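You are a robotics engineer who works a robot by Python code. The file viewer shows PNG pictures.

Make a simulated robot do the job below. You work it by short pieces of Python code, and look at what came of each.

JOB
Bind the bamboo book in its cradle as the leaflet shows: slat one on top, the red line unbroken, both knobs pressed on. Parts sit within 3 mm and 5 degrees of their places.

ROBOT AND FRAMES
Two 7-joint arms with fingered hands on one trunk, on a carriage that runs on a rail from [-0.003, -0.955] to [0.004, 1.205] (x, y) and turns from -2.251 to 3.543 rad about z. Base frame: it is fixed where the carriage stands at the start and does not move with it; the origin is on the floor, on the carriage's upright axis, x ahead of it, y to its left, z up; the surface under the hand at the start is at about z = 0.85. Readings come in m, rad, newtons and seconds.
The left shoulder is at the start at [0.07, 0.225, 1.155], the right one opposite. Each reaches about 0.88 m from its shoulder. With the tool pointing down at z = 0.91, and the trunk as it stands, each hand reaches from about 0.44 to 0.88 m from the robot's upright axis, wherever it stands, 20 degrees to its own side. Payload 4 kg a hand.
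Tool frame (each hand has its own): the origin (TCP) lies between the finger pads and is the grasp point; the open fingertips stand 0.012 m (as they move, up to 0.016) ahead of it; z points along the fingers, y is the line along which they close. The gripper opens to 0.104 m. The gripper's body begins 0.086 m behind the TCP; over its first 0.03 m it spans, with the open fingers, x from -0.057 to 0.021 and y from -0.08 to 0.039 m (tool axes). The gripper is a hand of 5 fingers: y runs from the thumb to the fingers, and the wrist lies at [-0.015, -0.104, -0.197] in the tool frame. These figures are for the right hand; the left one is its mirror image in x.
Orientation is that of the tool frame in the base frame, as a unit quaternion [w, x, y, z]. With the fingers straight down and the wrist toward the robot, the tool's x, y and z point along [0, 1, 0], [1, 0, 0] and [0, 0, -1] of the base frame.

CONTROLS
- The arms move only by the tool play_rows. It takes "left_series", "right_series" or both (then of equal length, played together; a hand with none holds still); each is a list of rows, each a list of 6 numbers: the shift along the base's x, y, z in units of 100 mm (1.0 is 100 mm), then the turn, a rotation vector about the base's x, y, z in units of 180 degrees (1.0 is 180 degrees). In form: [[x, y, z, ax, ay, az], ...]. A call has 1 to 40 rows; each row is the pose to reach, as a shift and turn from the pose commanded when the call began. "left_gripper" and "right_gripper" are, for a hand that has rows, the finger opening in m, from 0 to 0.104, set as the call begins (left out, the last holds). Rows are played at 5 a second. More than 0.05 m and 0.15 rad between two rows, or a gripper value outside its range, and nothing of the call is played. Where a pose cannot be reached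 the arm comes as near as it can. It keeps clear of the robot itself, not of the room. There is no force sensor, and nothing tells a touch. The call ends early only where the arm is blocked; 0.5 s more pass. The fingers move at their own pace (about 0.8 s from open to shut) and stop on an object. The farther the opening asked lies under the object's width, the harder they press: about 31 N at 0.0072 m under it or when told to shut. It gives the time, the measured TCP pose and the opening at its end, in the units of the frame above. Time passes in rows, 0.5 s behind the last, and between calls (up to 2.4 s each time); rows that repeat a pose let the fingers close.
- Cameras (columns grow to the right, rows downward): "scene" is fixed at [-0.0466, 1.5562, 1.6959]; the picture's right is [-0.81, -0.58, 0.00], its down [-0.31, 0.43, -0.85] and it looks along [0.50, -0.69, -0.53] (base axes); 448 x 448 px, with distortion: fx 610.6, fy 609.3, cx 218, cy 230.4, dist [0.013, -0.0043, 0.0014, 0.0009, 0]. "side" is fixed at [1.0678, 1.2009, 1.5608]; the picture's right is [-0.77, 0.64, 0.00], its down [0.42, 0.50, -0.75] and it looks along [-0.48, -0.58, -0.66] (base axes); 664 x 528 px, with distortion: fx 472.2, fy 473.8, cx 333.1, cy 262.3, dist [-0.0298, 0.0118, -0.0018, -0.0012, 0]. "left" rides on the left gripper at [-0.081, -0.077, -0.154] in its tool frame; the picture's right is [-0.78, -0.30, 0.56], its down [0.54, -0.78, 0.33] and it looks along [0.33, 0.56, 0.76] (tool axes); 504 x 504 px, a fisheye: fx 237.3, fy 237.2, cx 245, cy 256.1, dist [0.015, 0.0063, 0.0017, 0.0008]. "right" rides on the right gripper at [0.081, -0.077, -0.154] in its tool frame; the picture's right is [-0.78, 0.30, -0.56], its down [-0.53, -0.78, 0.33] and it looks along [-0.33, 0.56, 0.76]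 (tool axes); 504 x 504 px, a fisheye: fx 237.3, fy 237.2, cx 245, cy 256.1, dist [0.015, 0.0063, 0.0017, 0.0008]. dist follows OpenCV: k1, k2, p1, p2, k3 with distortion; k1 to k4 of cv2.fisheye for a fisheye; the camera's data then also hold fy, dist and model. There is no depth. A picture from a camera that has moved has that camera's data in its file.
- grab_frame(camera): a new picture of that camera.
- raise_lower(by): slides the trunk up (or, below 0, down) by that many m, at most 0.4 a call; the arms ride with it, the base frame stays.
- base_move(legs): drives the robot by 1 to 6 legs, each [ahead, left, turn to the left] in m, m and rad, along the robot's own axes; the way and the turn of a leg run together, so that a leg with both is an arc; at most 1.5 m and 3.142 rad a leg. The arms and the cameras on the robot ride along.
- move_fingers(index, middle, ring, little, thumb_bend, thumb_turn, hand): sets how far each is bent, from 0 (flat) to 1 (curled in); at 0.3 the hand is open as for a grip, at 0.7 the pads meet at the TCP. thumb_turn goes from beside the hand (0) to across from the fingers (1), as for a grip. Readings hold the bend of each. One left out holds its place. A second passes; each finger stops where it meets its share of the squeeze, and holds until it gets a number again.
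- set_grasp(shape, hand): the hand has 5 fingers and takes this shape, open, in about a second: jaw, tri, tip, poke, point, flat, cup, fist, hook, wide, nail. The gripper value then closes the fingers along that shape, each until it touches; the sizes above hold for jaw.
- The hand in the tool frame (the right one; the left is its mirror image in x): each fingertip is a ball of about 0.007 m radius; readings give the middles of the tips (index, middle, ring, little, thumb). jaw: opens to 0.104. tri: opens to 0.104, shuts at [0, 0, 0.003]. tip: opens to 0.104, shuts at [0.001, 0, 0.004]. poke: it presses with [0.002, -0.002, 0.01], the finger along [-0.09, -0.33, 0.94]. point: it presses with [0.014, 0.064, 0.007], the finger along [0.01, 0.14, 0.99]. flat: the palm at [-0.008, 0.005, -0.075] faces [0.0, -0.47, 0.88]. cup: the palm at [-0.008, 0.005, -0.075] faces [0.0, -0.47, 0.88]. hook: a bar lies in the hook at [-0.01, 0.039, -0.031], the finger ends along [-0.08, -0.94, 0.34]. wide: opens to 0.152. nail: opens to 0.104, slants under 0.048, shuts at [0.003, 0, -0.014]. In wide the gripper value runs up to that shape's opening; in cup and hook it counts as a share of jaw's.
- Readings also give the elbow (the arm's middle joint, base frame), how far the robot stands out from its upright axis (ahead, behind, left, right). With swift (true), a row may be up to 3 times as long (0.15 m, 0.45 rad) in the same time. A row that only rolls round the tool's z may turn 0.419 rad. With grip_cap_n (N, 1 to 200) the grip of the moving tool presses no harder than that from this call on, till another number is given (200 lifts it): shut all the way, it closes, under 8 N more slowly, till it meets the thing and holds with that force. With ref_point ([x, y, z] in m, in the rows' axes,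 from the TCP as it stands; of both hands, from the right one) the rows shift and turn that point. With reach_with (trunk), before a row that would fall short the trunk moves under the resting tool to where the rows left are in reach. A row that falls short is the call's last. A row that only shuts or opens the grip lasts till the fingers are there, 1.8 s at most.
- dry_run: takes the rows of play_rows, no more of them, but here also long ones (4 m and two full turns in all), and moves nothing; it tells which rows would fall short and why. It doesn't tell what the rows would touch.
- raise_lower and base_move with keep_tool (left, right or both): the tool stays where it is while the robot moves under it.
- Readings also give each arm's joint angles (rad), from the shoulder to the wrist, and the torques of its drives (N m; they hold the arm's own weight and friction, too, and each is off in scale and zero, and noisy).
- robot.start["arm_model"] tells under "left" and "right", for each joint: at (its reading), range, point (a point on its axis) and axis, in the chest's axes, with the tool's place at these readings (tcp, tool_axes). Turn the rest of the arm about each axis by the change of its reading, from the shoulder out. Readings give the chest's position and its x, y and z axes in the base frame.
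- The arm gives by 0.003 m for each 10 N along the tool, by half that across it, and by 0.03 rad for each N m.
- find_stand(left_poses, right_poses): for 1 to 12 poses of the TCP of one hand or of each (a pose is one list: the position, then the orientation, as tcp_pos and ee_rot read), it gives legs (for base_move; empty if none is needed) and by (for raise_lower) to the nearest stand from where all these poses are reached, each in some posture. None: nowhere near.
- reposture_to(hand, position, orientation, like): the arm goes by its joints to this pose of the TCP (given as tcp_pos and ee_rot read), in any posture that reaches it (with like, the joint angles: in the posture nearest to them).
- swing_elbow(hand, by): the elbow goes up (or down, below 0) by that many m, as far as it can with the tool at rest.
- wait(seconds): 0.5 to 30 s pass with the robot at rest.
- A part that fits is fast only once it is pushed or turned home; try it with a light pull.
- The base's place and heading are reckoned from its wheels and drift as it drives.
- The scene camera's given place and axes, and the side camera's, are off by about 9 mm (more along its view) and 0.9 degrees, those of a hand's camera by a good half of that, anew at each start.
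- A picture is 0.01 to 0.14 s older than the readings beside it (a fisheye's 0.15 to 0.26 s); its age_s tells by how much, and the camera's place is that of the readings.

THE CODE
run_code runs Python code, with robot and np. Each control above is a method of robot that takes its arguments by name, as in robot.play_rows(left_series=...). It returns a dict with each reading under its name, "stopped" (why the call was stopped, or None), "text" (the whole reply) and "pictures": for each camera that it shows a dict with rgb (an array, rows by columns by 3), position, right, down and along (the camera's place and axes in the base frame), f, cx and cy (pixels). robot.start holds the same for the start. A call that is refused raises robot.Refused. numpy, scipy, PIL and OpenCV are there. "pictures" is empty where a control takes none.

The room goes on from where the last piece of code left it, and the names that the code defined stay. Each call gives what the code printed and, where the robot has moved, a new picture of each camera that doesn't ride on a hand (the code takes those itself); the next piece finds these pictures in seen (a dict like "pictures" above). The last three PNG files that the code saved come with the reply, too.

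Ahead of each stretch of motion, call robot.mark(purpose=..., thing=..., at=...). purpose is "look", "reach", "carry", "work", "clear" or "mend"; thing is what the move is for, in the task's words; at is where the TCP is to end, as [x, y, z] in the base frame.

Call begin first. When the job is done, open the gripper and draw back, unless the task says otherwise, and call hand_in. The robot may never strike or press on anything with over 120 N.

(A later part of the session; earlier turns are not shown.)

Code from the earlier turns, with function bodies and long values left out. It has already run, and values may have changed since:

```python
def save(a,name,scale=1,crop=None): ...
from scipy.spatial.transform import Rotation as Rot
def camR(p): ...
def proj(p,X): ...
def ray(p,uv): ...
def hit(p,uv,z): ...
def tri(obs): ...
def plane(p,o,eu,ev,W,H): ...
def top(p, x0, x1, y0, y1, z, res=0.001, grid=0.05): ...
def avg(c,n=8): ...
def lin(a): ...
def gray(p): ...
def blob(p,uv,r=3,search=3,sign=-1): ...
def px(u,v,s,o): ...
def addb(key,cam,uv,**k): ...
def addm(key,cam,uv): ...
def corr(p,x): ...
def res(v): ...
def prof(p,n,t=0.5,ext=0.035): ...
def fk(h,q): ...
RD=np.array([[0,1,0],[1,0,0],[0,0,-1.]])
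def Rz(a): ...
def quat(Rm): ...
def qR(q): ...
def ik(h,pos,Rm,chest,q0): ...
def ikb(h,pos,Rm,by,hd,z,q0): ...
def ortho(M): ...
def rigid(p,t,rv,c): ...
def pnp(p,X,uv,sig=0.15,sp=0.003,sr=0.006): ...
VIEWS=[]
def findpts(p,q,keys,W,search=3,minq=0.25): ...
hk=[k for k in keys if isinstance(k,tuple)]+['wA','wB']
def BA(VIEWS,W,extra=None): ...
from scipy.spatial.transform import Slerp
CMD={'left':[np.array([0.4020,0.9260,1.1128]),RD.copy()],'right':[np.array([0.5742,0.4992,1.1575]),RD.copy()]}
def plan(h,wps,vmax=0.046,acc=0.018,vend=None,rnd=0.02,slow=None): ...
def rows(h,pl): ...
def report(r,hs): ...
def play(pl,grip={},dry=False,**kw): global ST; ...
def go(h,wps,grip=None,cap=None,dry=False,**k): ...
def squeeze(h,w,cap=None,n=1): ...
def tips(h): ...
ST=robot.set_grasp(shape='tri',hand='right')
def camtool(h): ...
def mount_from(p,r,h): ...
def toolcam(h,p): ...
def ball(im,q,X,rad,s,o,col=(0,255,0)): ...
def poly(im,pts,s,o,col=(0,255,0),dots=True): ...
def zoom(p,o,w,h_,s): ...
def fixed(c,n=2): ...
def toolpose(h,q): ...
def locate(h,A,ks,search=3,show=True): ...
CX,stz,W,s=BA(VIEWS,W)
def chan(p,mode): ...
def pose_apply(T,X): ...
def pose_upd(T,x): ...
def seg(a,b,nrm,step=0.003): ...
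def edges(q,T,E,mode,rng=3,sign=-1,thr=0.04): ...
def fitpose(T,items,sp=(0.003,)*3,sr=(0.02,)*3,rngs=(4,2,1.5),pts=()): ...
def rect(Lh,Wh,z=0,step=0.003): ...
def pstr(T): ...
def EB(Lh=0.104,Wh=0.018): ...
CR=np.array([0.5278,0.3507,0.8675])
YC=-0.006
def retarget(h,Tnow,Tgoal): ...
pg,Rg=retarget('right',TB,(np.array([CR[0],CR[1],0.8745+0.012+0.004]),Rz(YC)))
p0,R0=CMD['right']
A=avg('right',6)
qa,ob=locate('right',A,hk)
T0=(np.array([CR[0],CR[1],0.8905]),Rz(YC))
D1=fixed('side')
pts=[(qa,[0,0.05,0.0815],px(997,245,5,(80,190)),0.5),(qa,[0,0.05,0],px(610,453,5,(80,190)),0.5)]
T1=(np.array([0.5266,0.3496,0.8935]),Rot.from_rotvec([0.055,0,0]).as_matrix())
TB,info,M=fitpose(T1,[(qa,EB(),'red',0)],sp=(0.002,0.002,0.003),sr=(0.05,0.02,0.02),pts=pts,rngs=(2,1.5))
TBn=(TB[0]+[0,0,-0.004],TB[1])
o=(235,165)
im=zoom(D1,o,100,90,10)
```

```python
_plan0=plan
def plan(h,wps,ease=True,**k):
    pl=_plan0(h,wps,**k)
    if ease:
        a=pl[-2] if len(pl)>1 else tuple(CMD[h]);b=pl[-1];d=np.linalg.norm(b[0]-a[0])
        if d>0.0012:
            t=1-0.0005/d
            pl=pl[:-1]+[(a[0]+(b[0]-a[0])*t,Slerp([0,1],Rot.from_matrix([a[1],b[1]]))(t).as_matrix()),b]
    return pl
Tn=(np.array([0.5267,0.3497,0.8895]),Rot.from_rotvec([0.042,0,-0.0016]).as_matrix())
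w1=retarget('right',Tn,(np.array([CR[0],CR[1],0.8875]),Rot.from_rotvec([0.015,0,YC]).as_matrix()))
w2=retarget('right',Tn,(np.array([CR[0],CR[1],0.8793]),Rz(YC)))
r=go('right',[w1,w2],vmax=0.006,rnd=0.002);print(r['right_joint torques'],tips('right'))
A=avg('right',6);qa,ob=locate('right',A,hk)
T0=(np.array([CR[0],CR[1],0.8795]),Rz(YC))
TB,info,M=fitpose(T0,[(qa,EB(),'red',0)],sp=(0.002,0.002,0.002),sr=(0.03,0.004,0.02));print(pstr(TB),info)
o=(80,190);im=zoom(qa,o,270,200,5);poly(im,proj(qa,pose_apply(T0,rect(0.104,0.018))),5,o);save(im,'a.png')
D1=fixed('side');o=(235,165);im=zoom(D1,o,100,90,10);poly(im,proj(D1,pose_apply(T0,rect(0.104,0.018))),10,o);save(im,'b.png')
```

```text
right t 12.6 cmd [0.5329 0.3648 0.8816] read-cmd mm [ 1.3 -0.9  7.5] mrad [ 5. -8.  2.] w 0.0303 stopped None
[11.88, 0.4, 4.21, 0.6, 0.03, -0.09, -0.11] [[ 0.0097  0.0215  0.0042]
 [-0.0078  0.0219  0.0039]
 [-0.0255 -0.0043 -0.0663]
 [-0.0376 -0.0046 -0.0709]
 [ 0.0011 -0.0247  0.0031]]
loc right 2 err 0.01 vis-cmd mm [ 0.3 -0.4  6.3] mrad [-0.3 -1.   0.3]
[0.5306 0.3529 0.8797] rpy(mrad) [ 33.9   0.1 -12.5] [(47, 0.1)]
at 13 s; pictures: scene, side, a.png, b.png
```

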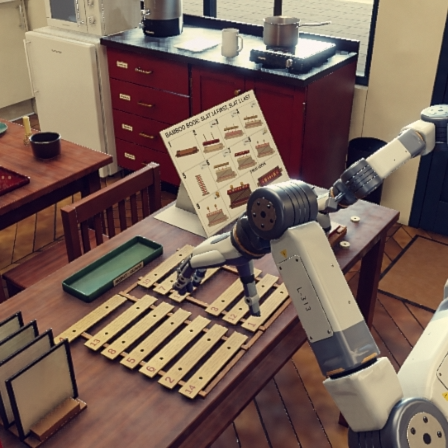

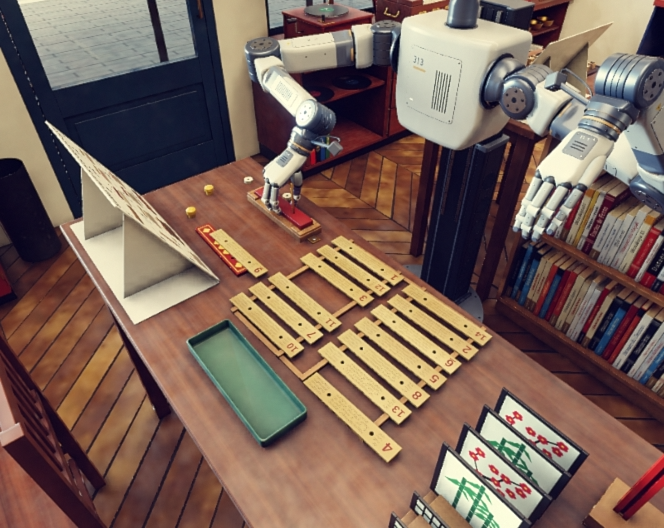

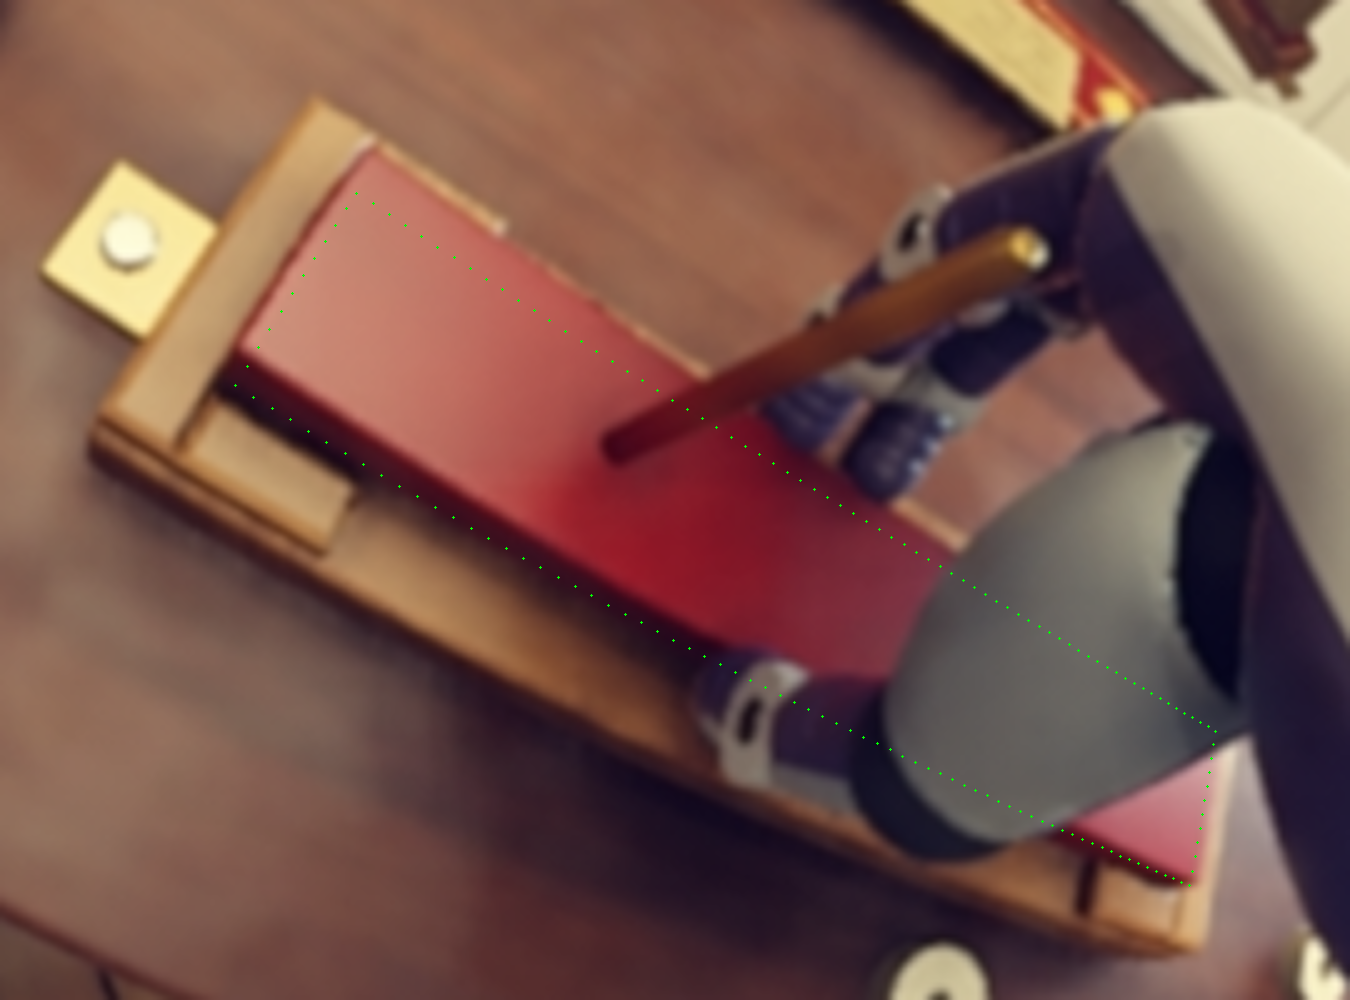

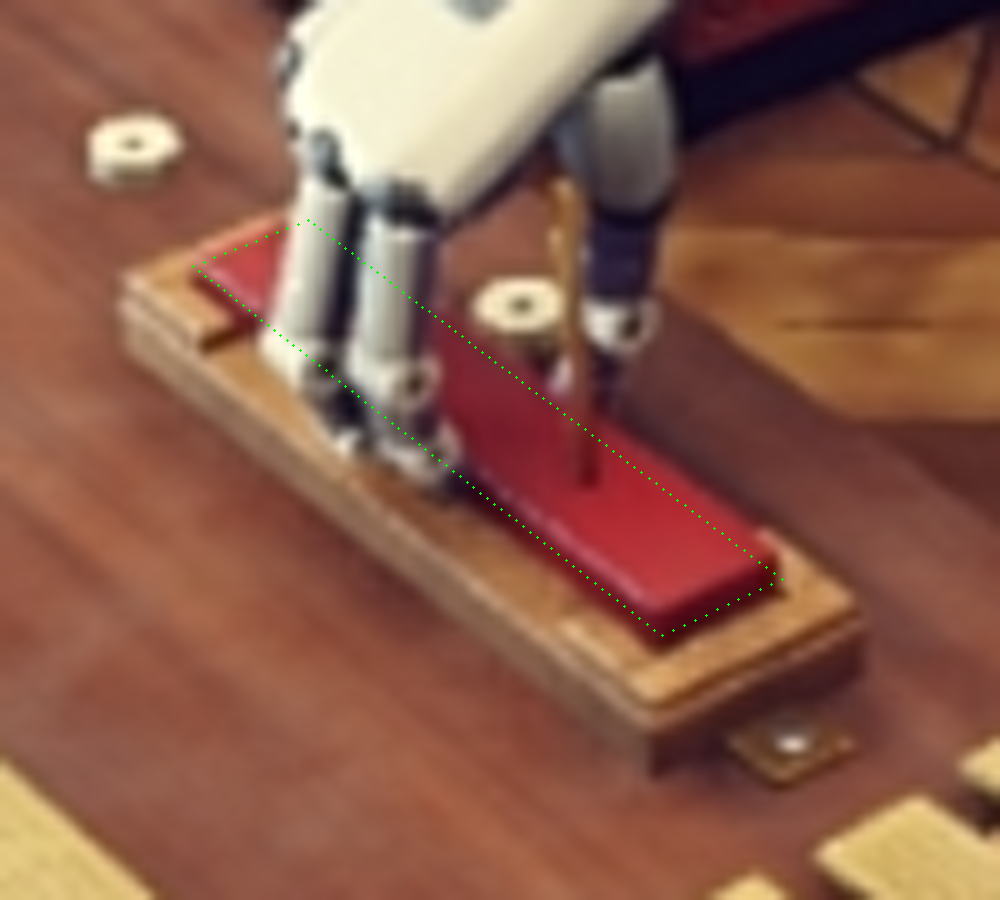

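```python
def locate(h,A,ks,search=3,show=True,init=None):
    t=toolcam(h,A);tp,Rt=CMD[h]
    if init=='read': tp=np.array(ST[h+'_tcp_pos']);Rt=qR(ST[h+'_ee_rot'])
    q=dict(A);q['position']=tp+Rt@t['position'];q['right'],q['down'],q['along']=camR(t)@Rt.T
    q2=q
    for sr in (search,1):
        ob=findpts(A,q2,ks,W,search=sr)
        if not ob: print('loc: no points');return q,ob
        q2,x,e=pnp(q,[W[k] for k in ob],list(ob.values()),sp=0.002,sr=0.004)
        ob={k:ob[k] for k,ee in zip(ob,e) if np.abs(ee).max()<0.6}
        if not ob: print('loc: no points');return q,ob
        q2,x,e=pnp(q,[W[k] for k in ob],list(ob.values()),sp=0.002,sr=0.004)
    a,b=toolpose(h,q2);tp,Rt=CMD[h]
    if show: print('loc',h,len(ob),'err %.2f'%np.abs(e).max(),'vis-cmd mm',((a-tp)*1000).round(1),'mrad',(Rot.from_matrix(b@Rt.T).as_rotvec()*1000).round(1))
    return q2,ob
qa,ob=locate('right',A,hk,init='read');print(list(ob))
o=(80,190)
pts=[(qa,[0,0.05,0.0815],px(1025,248,5,o),0.5),(qa,[0,0.05,0],px(616,450,5,o),0.5)]
T1=(np.array([0.529,0.351,0.885]),Rot.from_rotvec([0.045,0,-0.01]).as_matrix())
TB,info,M=fitpose(T1,[(qa,EB(),'red',0)],sp=(0.002,0.002,0.003),sr=(0.05,0.02,0.02),pts=pts,rngs=(3,2,1.5));print(pstr(TB),info)
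print(pose_apply(TB,[[-.018,.104,-.012],[.018,.104,-.012],[-.018,-.104,-.012],[.018,-.104,-.012]]).round(4))
im=zoom(qa,o,270,200,5);poly(im,proj(qa,pose_apply(TB,rect(0.104,0.018))),5,o)
poly(im,proj(qa,pose_apply(TB,[[0,0.05,z] for z in np.arange(0,0.0821,0.004)])),5,o);save(im,'a.png')
ims=[top(VIEWS[j]['q'],0.49,0.57,0.415,0.495,0.8745,0.00015,0.01) for j in (6,7)]+[top(qa,0.49,0.57,0.415,0.495,0.8745,0.00015,0.01)]
ims2=[top(VIEWS[j]['q'],0.49,0.57,0.21,0.29,0.8745,0.00015,0.01) for j in (6,7)]+[top(qa,0.49,0.57,0.21,0.29,0.8745,0.00015,0.01)]
save(np.vstack([np.hstack(ims),np.hstack(ims2)]),'b.png')
```

```text
loc right 10 err 0.17 vis-cmd mm [ 0.1 -1.4  6. ] mrad [ 6.2 -5.3  2.6]
[(10, 0), (10, 1), (7, 0), (7, 1), (11, 1), (3, 1), (12, 1), (9, 0), (9, 1), 'wA']
[0.5277 0.3517 0.8887] rpy(mrad) [  47.6 -130.3  -10.1] [(66, 0.11)]
[[0.5121 0.4564 0.8795]
 [0.5478 0.4559 0.8842]
 [0.5107 0.2486 0.8695]
 [0.5464 0.2482 0.8742]]
at 13 s; pictures: a.png, b.png
```

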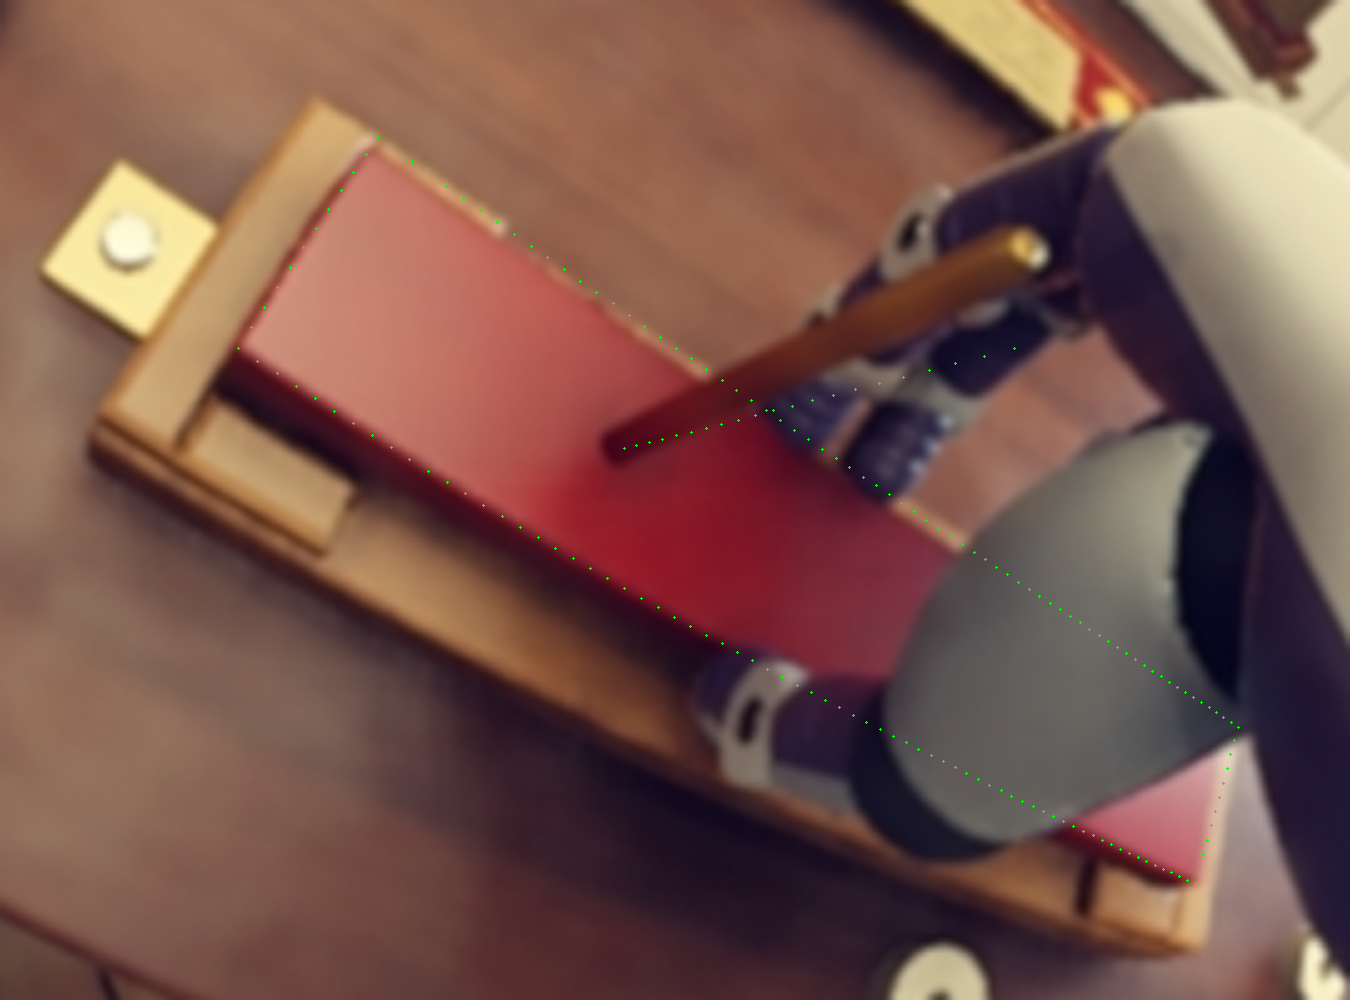

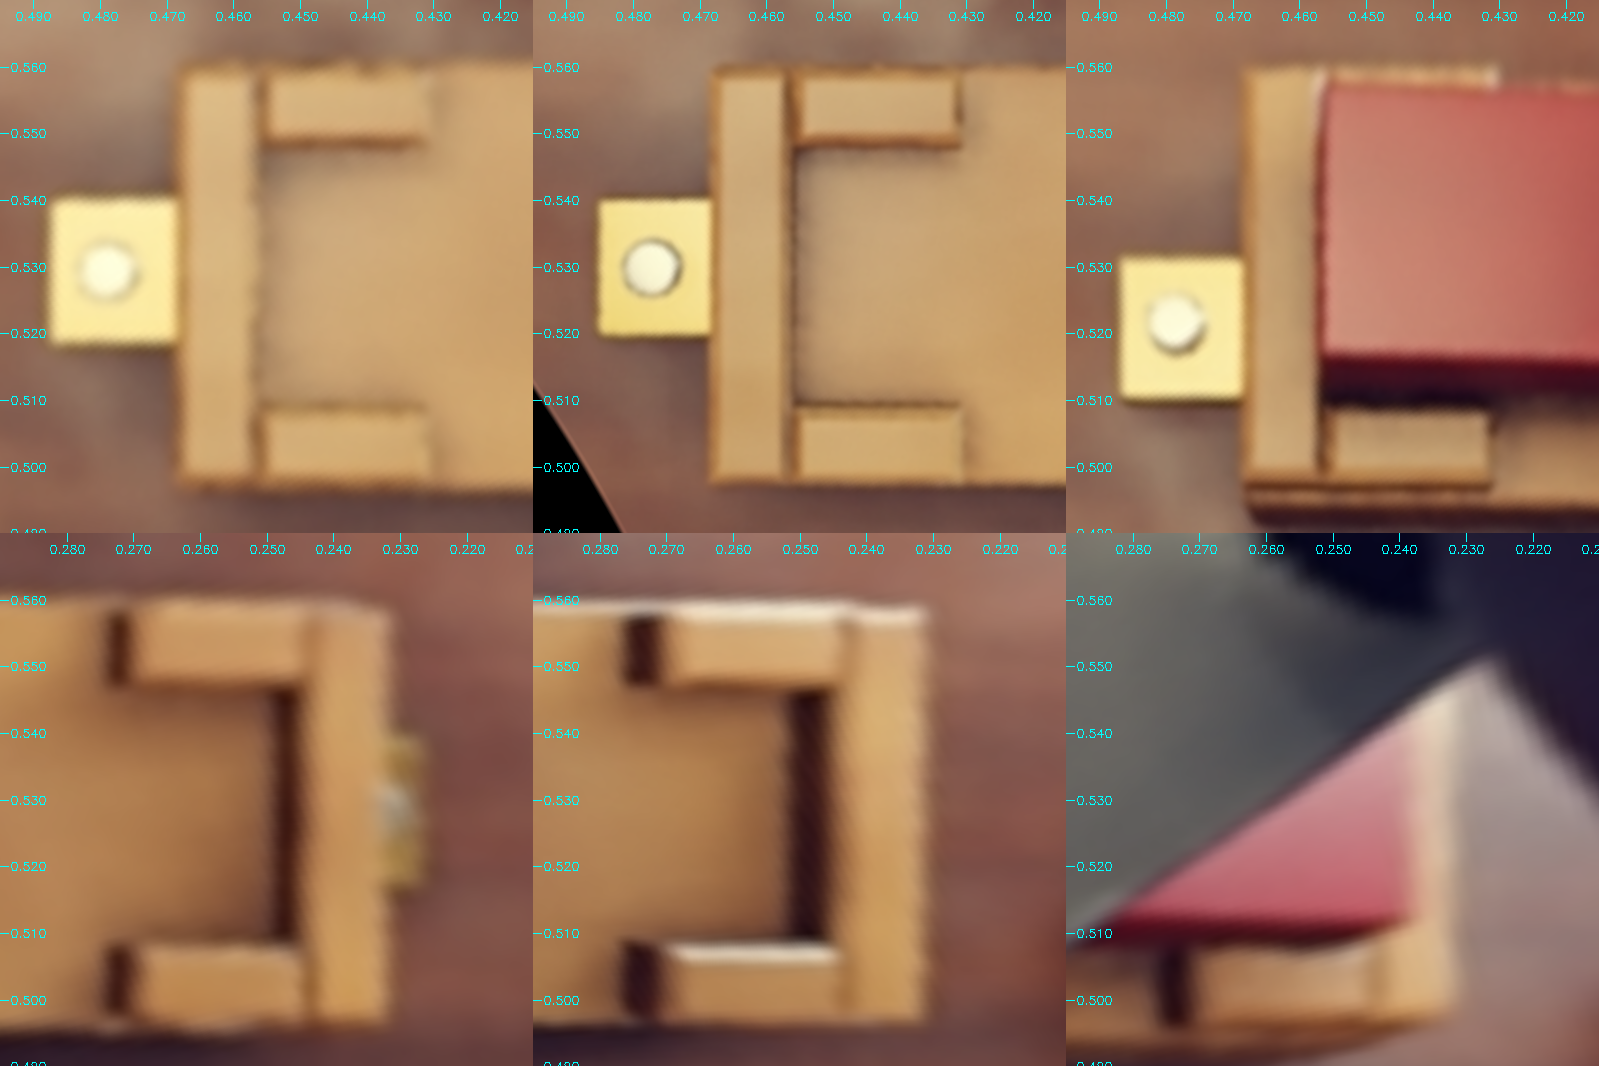

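```python
CR=np.array([0.5283,0.3501,0.8675]);YC=-0.004
robot.mark(purpose="mend",thing="back board into the cradle",at=list(CMD['right'][0]+[-0.0005,-0.0018,0]))
p0,R0=CMD['right'];R1=Rz(0.005)@R0
r=go('right',[(p0+[0,0,0.0075],R0),(p0+[-0.0005,-0.0018,0.0075],R1),(p0+[-0.0005,-0.0018,0.0008],R1)],vmax=0.004,rnd=0.001);print(r['right_joint torques'],tips('right'))
A=avg('right',6);qa,ob=locate('right',A,hk,init='read')
T0=(np.array([CR[0],CR[1],0.8795]),Rz(YC))
o=(80,190);im=zoom(qa,o,270,200,5);poly(im,proj(qa,pose_apply(T0,rect(0.104,0.018))),5,o);save(im,'a.png')
D1=fixed('side');o=(235,165);im=zoom(D1,o,100,90,10);poly(im,proj(D1,pose_apply(T0,rect(0.104,0.018))),10,o);save(im,'b.png')
```

```text
right t 14.0 cmd [0.5324 0.363  0.8824] read-cmd mm [ 0.4 -1.9  1.8] mrad [ 1. -4.  0.] w 0.03 stopped None
[15.35, 1.0, 6.63, 1.07, -0.32, -0.07, -0.09] [[ 0.0097  0.0215  0.0042]
 [-0.0077  0.0231  0.0042]
 [-0.0255 -0.0043 -0.0663]
 [-0.0376 -0.0046 -0.0709]
 [ 0.0011 -0.0247  0.0031]]
loc right 9 err 0.15 vis-cmd mm [ 0.  -1.   2.2] mrad [-0.4  0.  -1.7]
at 14 s; pictures: scene, side, a.png, b.png
```

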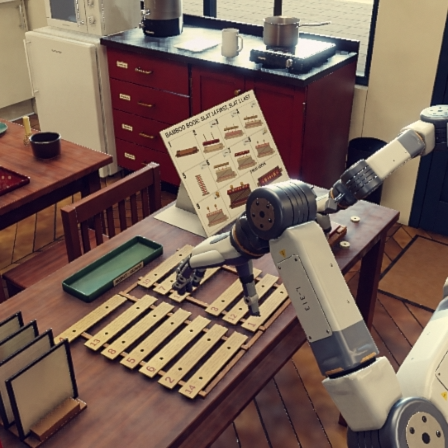

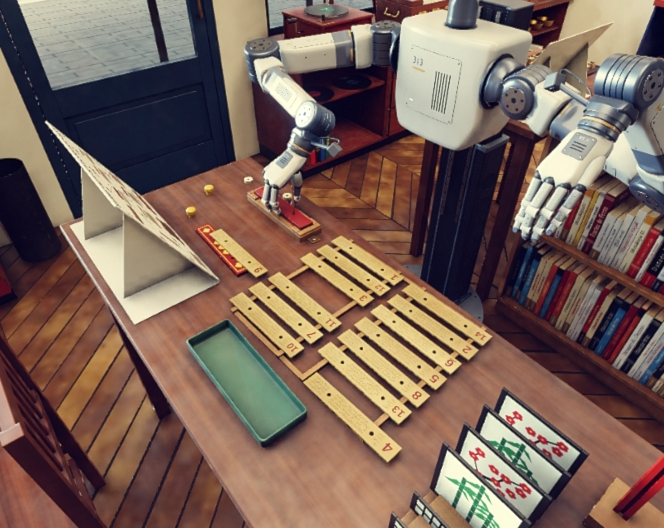

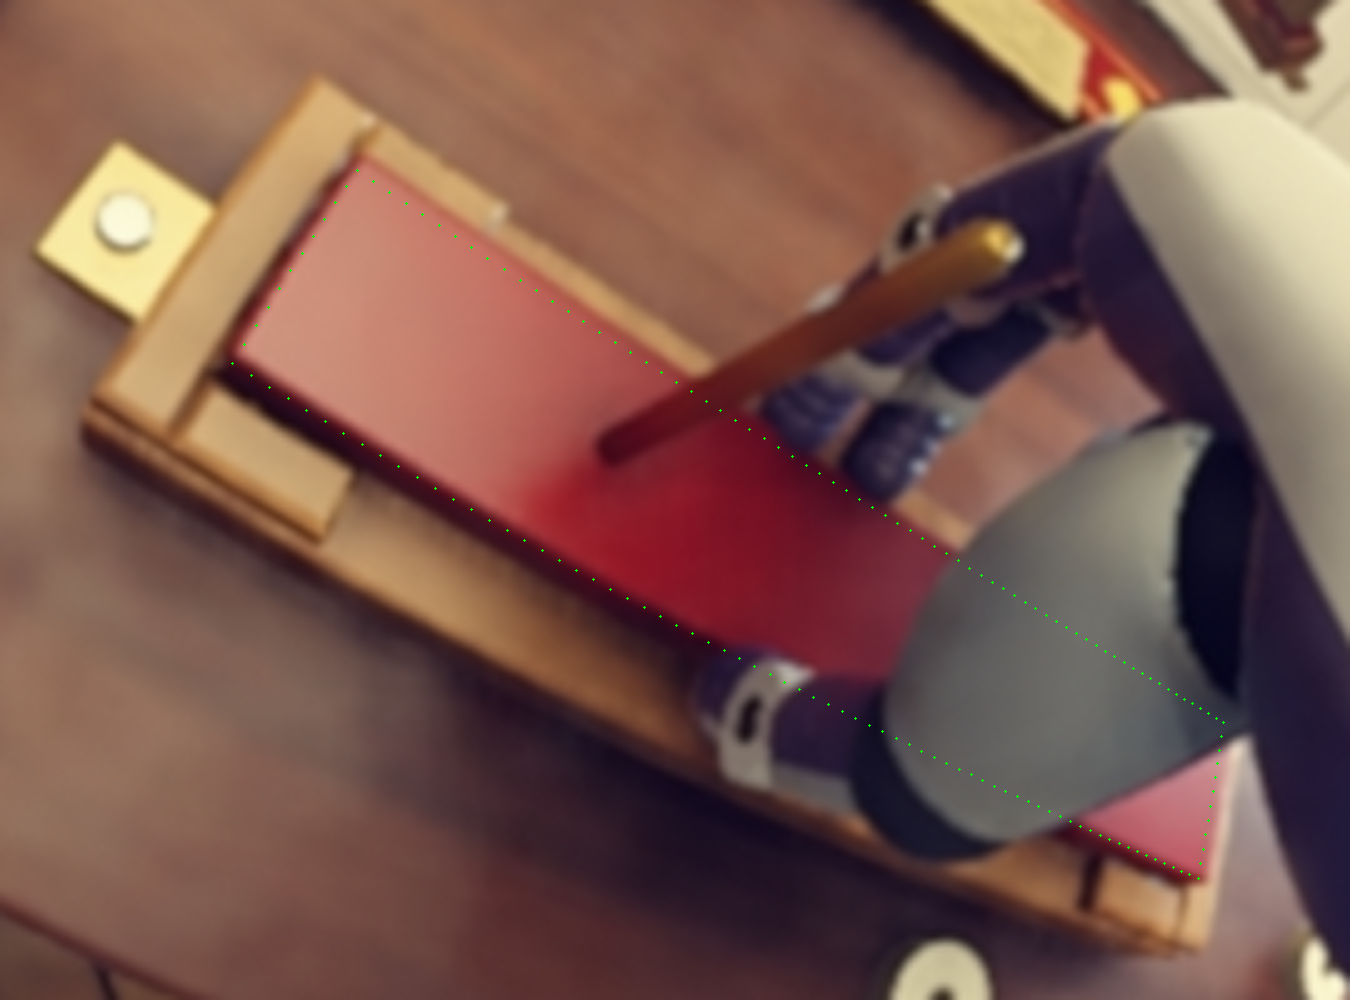

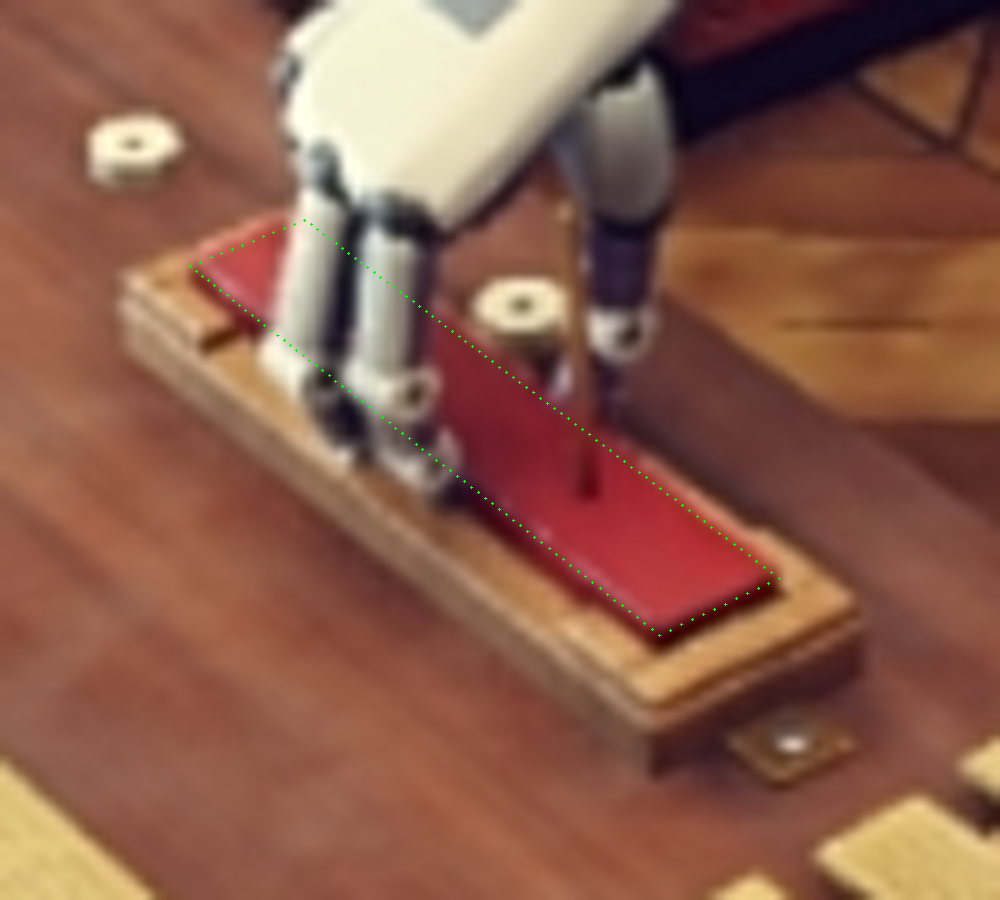

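```python
def Rx(a): return Rot.from_rotvec([a,0,0]).as_matrix()
def Ry(a): return Rot.from_rotvec([0,a,0]).as_matrix()
def camat(h,A,tp,Rt):
    t=toolcam(h,A);q=dict(A);q.pop('g',None);q['position']=tp+Rt@t['position'];q['right'],q['down'],q['along']=camR(t)@Rt.T;return q
qn=np.array(ST['right_joint angles']);print(qn)
tc=toolcam('right',A)['position']
for psi in (10,25,40):
  for phi in (20,35,50):
    Rt=Rz(np.radians(psi))@Rx(np.radians(phi))@RD
    tp=np.array([0.528,0.09,1.09])-Rt@tc
    q=qn
    for t in np.linspace(0.25,1,4):
        Rm=Slerp([0,1],Rot.from_matrix([CMD['right'][1],Rt]))(t).as_matrix()
        q,e,mg=ik('right',CMD['right'][0]*(1-t)+tp*t,Rm,np.array([0.001,0.45,1.155]),q)
    c=camat('right',A,tp,Rt)
    print(psi,phi,tp.round(3),'e %.1f mg %.2f'%(e,mg),q.round(2),(fk('right',q)[2][3]+[0,0.45,1.155]).round(2),proj(c,[[0.528,0.25,0.97],[0.528,0.45,0.97],[0.528,0.25,0.88]]).round(0).tolist())
```

```text
[ 1.47   0.604 -1.686  2.012 -2.377  1.436 -1.62 ]
10 20 [0.61  0.082 0.916] e 2.9 mg 0.00 [ 0.94  1.13 -0.87  1.49 -1.57  0.99 -3.  ] [ 0.21 -0.08  1.07] [[2.0, 223.0], [-49.0, 147.0], [51.0, 279.0]]
10 35 [0.602 0.127 0.916] e 0.5 mg 0.00 [ 0.64  0.94 -0.4   1.47 -1.57  1.14 -3.  ] [ 0.21 -0.05  1.  ] [[53.0, 269.0], [-4.0, 205.0], [105.0, 317.0]]
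10 50 [0.594 0.171 0.928] e 0.0 mg 0.05 [ 0.54  0.8  -0.21  1.47 -1.51  1.21 -2.95] [ 0.21 -0.02  0.96] [[106.0, 307.0], [44.0, 253.0], [162.0, 347.0]]
25 20 [0.609 0.104 0.916] e 52.5 mg 0.00 [ 1.07  1.12 -1.03  1.58 -1.57  1.01 -3.  ] [ 0.22 -0.07  1.09] [[48.0, 190.0], [16.0, 108.0], [81.0, 253.0]]
25 35 [0.59  0.145 0.916] e 46.0 mg 0.00 [ 0.7   0.91 -0.44  1.54 -1.57  1.27 -3.  ] [ 0.22 -0.04  1.  ] [[91.0, 233.0], [49.0, 163.0], [132.0, 289.0]]
25 50 [0.571 0.185 0.928] e 27.0 mg 0.00 [ 0.57  0.67 -0.1   1.47 -1.57  1.5  -3.  ] [0.23 0.02 0.94] [[140.0, 269.0], [89.0, 208.0], [186.0, 318.0]]
40 20 [0.603 0.124 0.916] e 100.9 mg 0.00 [ 1.19  1.1  -1.18  1.67 -1.57  1.02 -3.  ] [ 0.23 -0.07  1.1 ] [[97.0, 168.0], [83.0, 86.0], [116.0, 235.0]]
40 35 [0.574 0.159 0.916] e 90.3 mg 0.00 [ 0.73  0.85 -0.43  1.6  -1.57  1.44 -3.  ] [ 0.24 -0.03  1.  ] [[136.0, 207.0], [108.0, 132.0], [164.0, 268.0]]
40 50 [0.545 0.193 0.928] e 60.9 mg 0.00 [ 0.61  0.58 -0.05  1.5  -1.57  1.75 -3.  ] [0.25 0.04 0.93] [[180.0, 238.0], [140.0, 171.0], [215.0, 294.0]]
at 14 s; pictures: none, as the robot has not moved
```

```python
for cp in ([0.50,0.10,1.12],[0.52,0.12,1.13],[0.47,0.10,1.10]):
 for psi in (0,8):
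  for phi in (35,45,55):
    Rt=Rz(np.radians(psi))@Rx(np.radians(phi))@RD
    tp=np.array(cp)-Rt@tc
    q=qn
    for t in np.linspace(0.25,1,4):
        Rm=Slerp([0,1],Rot.from_matrix([CMD['right'][1],Rt]))(t).as_matrix()
        q,e,mg=ik('right',CMD['right'][0]*(1-t)+tp*t,Rm,np.array([0.001,0.45,1.155]),q)
    c=camat('right',A,tp,Rt)
    print(cp,psi,phi,tp.round(3),'e %.1f mg %.2f'%(e,mg),q.round(2),(fk('right',q)[2][3]+[0,0.45,1.155]).round(2),proj(c,[[0.528,0.25,0.97],[0.528,0.45,0.97],[0.528,0.25,0.88]]).round(0).tolist())
```

```text
[0.5, 0.1, 1.12] 0 35 [0.579 0.124 0.946] e 0.0 mg 0.31 [ 0.7   1.21 -0.64  1.7  -1.53  0.89 -2.69] [ 0.17 -0.09  1.06] [[79.0, 291.0], [-6.0, 241.0], [123.0, 329.0]]
[0.5, 0.1, 1.12] 0 45 [0.579 0.154 0.953] e 0.0 mg 0.33 [ 0.5   1.06 -0.36  1.7  -1.52  0.95 -2.68] [ 0.17 -0.07  1.01] [[115.0, 315.0], [29.0, 272.0], [161.0, 349.0]]
[0.5, 0.1, 1.12] 0 55 [0.579 0.182 0.965] e 0.0 mg 0.35 [ 0.41  0.92 -0.19  1.7  -1.52  0.99 -2.65] [ 0.17 -0.04  0.97] [[153.0, 336.0], [64.0, 299.0], [201.0, 366.0]]
[0.5, 0.1, 1.12] 8 35 [0.575 0.135 0.946] e 0.0 mg 0.14 [ 0.62  1.08 -0.44  1.64 -1.52  1.07 -2.86] [ 0.18 -0.07  1.03] [[95.0, 273.0], [18.0, 215.0], [134.0, 315.0]]
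[0.5, 0.1, 1.12] 8 45 [0.571 0.164 0.953] e 0.0 mg 0.18 [ 0.51  0.95 -0.25  1.64 -1.51  1.13 -2.82] [ 0.19 -0.05  0.99] [[130.0, 296.0], [50.0, 246.0], [172.0, 334.0]]
[0.5, 0.1, 1.12] 8 55 [0.567 0.192 0.965] e 0.0 mg 0.22 [ 0.44  0.82 -0.12  1.65 -1.49  1.18 -2.78] [ 0.19 -0.02  0.95] [[167.0, 316.0], [83.0, 273.0], [211.0, 351.0]]
[0.52, 0.12, 1.13] 0 35 [0.599 0.144 0.956] e 0.0 mg 0.37 [ 0.92  1.18 -0.87  1.67 -1.53  0.86 -2.63] [ 0.19 -0.08  1.08] [[89.0, 326.0], [-6.0, 261.0], [133.0, 354.0]]
[0.52, 0.12, 1.13] 0 45 [0.599 0.174 0.963] e 0.0 mg 0.38 [ 0.68  1.06 -0.55  1.67 -1.52  0.9  -2.62] [ 0.19 -0.07  1.03] [[127.0, 348.0], [31.0, 291.0], [173.0, 372.0]]
[0.52, 0.12, 1.13] 0 55 [0.599 0.202 0.975] e 0.0 mg 0.40 [ 0.55  0.93 -0.35  1.67 -1.52  0.94 -2.6 ] [ 0.2  -0.04  0.99] [[167.0, 367.0], [68.0, 318.0], [213.0, 388.0]]
[0.52, 0.12, 1.13] 8 35 [0.595 0.155 0.956] e 0.0 mg 0.19 [ 0.78  1.06 -0.61  1.6  -1.52  1.04 -2.81] [ 0.21 -0.07  1.04] [[101.0, 308.0], [16.0, 234.0], [141.0, 340.0]]
[0.52, 0.12, 1.13] 8 45 [0.591 0.184 0.963] e 0.0 mg 0.22 [ 0.64  0.94 -0.4   1.61 -1.51  1.09 -2.78] [ 0.21 -0.05  1.  ] [[139.0, 330.0], [50.0, 264.0], [180.0, 359.0]]
[0.52, 0.12, 1.13] 8 55 [0.587 0.212 0.975] e 0.0 mg 0.26 [ 0.55  0.82 -0.24  1.62 -1.5   1.13 -2.74] [ 0.21 -0.02  0.96] [[177.0, 349.0], [85.0, 291.0], [220.0, 374.0]]
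[0.47, 0.1, 1.1] 0 35 [0.549 0.124 0.926] e 0.0 mg 0.32 [ 0.49  1.26 -0.5   1.79 -1.53  0.82 -2.68] [ 0.14 -0.1   1.06] [[86.0, 249.0], [-1.0, 214.0], [128.0, 299.0]]
[0.47, 0.1, 1.1] 0 45 [0.549 0.154 0.933] e 0.0 mg 0.32 [ 0.31  1.09 -0.23  1.79 -1.53  0.91 -2.68] [ 0.14 -0.07  1.01] [[119.0, 273.0], [32.0, 246.0], [164.0, 319.0]]
[0.47, 0.1, 1.1] 0 55 [0.549 0.182 0.945] e 0.0 mg 0.33 [ 0.25  0.92 -0.08  1.79 -1.52  0.97 -2.67] [ 0.14 -0.04  0.96] [[154.0, 295.0], [66.0, 275.0], [202.0, 336.0]]
[0.47, 0.1, 1.1] 8 35 [0.545 0.135 0.926] e 0.0 mg 0.14 [ 0.42  1.11 -0.31  1.74 -1.53  1.03 -2.86] [ 0.15 -0.08  1.02] [[108.0, 233.0], [26.0, 189.0], [143.0, 286.0]]
[0.47, 0.1, 1.1] 8 45 [0.541 0.164 0.933] e 0.0 mg 0.17 [ 0.33  0.96 -0.14  1.74 -1.52  1.11 -2.83] [ 0.15 -0.05  0.97] [[139.0, 256.0], [55.0, 221.0], [178.0, 305.0]]
[0.47, 0.1, 1.1] 8 55 [0.537 0.192 0.945] e 0.0 mg 0.21 [ 0.29  0.82 -0.03  1.74 -1.5   1.16 -2.79] [ 0.16 -0.02  0.94] [[172.0, 276.0], [87.0, 249.0], [215.0, 322.0]]
at 14 s; pictures: none, as the robot has not moved
```

```python
def slatT(n):
    a,b=W[(n,0)],W[(n,1)];u=(a-b)/np.linalg.norm(a-b);w=np.cross(u,[0,0,1.]);w/=np.linalg.norm(w)
    return (a+b)/2,np.c_[w,u,np.cross(w,u)]
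T=slatT(14);print(pstr(T))
ROBS=Rx(np.radians(45))@RD;POBS=np.array([0.609,0.154,0.955])
p0,R0=CMD['right']
pr=plan('right',[(p0+[0,0,0.115],R0),(np.array([0.585,0.26,1.0]),Rx(0.35)@RD),(POBS,ROBS)],rnd=[0.02,0.05],slow=[(0,0.01,0.006)])
pr=[tuple(CMD['right'])]*1+pr
gl=pose_apply(T,[0,-0.008,0.035])
pl=plan('left',[(gl+[0,0,0.05],T[1]@RD),(gl,T[1]@RD)],rnd=0.03)
print(play({'right':list(pr),'left':list(pl)},dry=True),len(pr),len(pl))
robot.mark(purpose="clear",thing="back board in the cradle",at=list(POBS))
r=squeeze('right',0.054)
ST=robot.set_grasp(shape='tri',hand='left')
robot.mark(purpose="reach",thing="slat 14",at=list(gl-[0,0,0.033]))
r=play({'right':pr[1:],'left':pl},{'left':0.036})
print(tips('left'),r['left_joint angles'],r['right_joint angles'])
AL=avg('left',6);AR=avg('right',6);save(AL['rgb'],'a.png',2);save(AR['rgb'],'b.png',2)
```

```text
[0.4795 0.843  0.8649] rpy(mrad) [ 0.4  0.  54.5]
every row is in reach
left fingertips at the last pose, as now bent (base frame): [[0.539, 0.831, 0.897], [0.539, 0.848, 0.896], [0.539, 0.865, 0.9], [0.535, 0.88, 0.919], [0.421, 0.831, 0.898]]
right fingertips at the last pose, as now bent (base frame): [[0.631, 0.162, 0.958], [0.632, 0.15, 0.946], [0.605, 0.088, 0.984], [0.604, 0.076, 0.979], [0.584, 0.155, 0.954]] 14 9
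right t 15.5 cmd [0.5324 0.363  0.8824] read-cmd mm [-0.2 -1.8  1.1] mrad [ 1. -1. -3.] w 0.0543 stopped None
right t 19.5 cmd [0.609 0.154 0.955] read-cmd mm [ 0.1 -1.9 -1.2] mrad [3. 1. 1.] w 0.0543 stopped None
left t 19.5 cmd [0.48   0.835  0.8999] read-cmd mm [ 0.4 -1.2  0.9] mrad [ 1. -1. -6.] w 0.0346 stopped None
[[-0.0097  0.0245  0.0041]
 [ 0.0079  0.0237  0.0045]
 [ 0.0255 -0.0069 -0.0541]
 [ 0.0365 -0.0077 -0.0622]
 [-0.0004 -0.0258  0.0033]] [-0.463, 1.763, 0.176, 2.142, 0.99, -0.787, 0.998] [1.218, 1.225, -1.318, 1.587, -1.115, 0.644, -2.826]
at 20 s; pictures: scene, side, a.png, b.png
```

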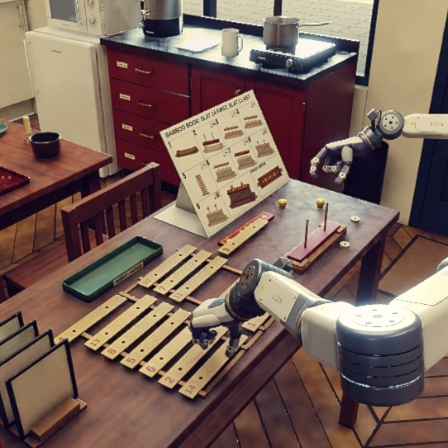

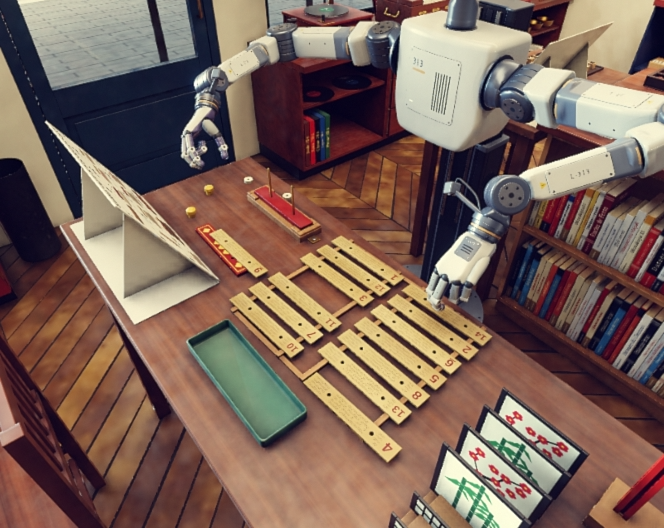

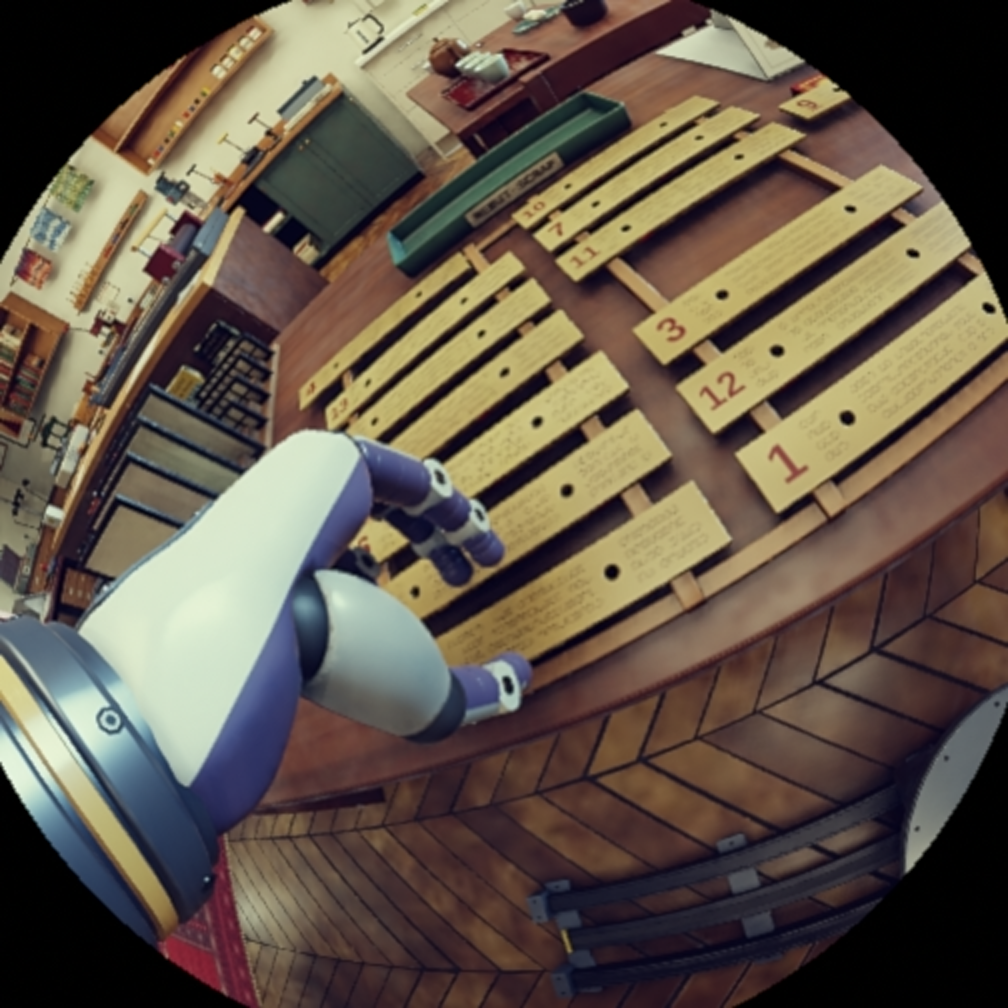

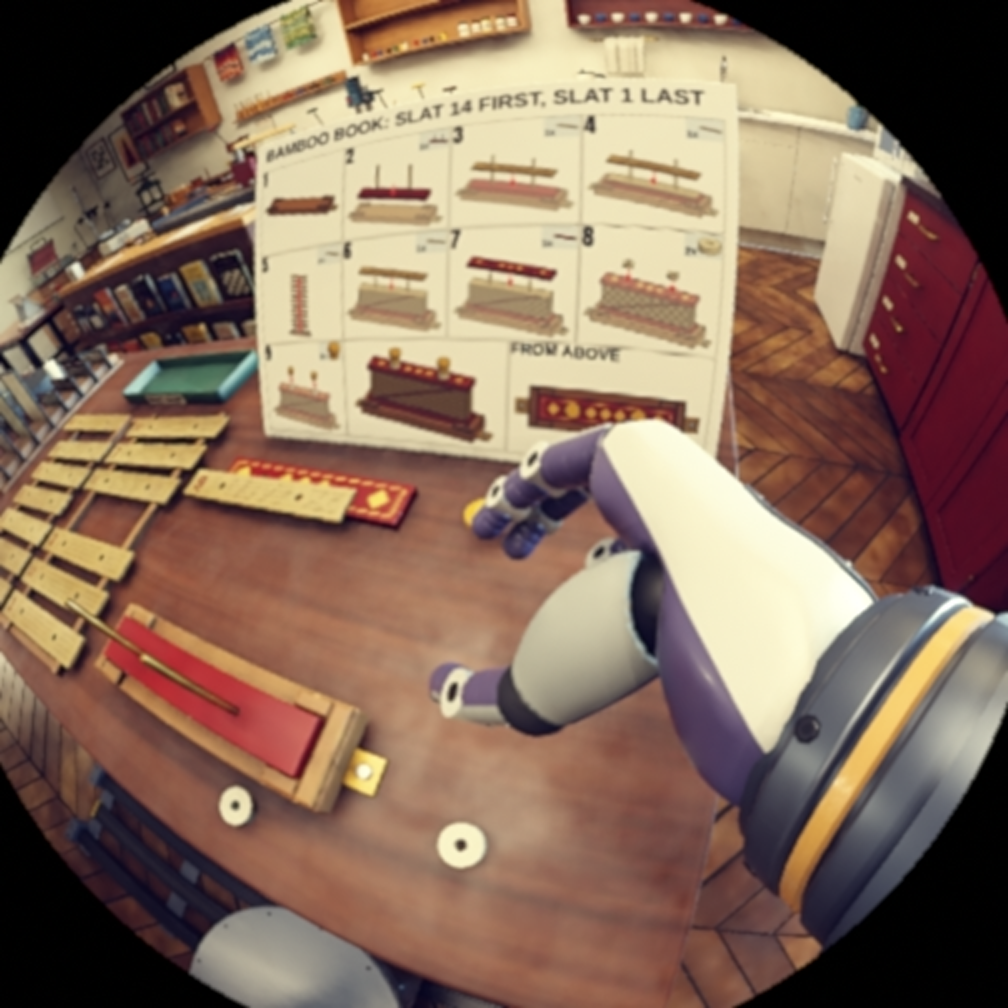

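```python
ql,obl=locate('left',AL,hk,search=4);qr,obr=locate('right',AR,hk,search=4);print(list(obl),list(obr))
D1=fixed('side',4);S1=fixed('scene',4)
o=(170,180);im=zoom(ql,o,220,200,6);qt=toolcam('left',AL)
for X in tips('left')[[0,1,4]]: ball(im,qt,X,0.007,6,o)
save(im,'a.png')
save(top(ql,0.44,0.60,0.66,0.88,0.8649,0.00016,0.01),'b.png')
T0=(np.array([CR[0],CR[1],0.8815]),Rz(YC))
o=(20,285);im=zoom(qr,o,190,135,7);poly(im,proj(qr,pose_apply(T0,rect(0.104,0.018))),7,o)
for y in (-0.05,0.05): poly(im,proj(qr,pose_apply(T0,[[0,y,z] for z in np.arange(0,0.0821,0.0041)])),7,o)
save(im,'c.png')
```

```text
loc left 22 err 0.32 vis-cmd mm [ 0.  -0.9  1. ] mrad [ 2.  -3.2 -5. ]
loc right 7 err 0.23 vis-cmd mm [-0.3  0.1 -1.7] mrad [-6.2 -3.6  0.8]
[(4, 0), (4, 1), (13, 0), (13, 1), (8, 0), (8, 1), (5, 1), (6, 1), (2, 0), (2, 1), (14, 1), (10, 0), (10, 1), (7, 0), (7, 1), (11, 0), (11, 1), (3, 0), (3, 1), (12, 0), (12, 1), (1, 0)] [(3, 1), (12, 1), (1, 1), (9, 0), (9, 1), 'wA', 'wB']
at 20 s; pictures: a.png, b.png, c.png
```

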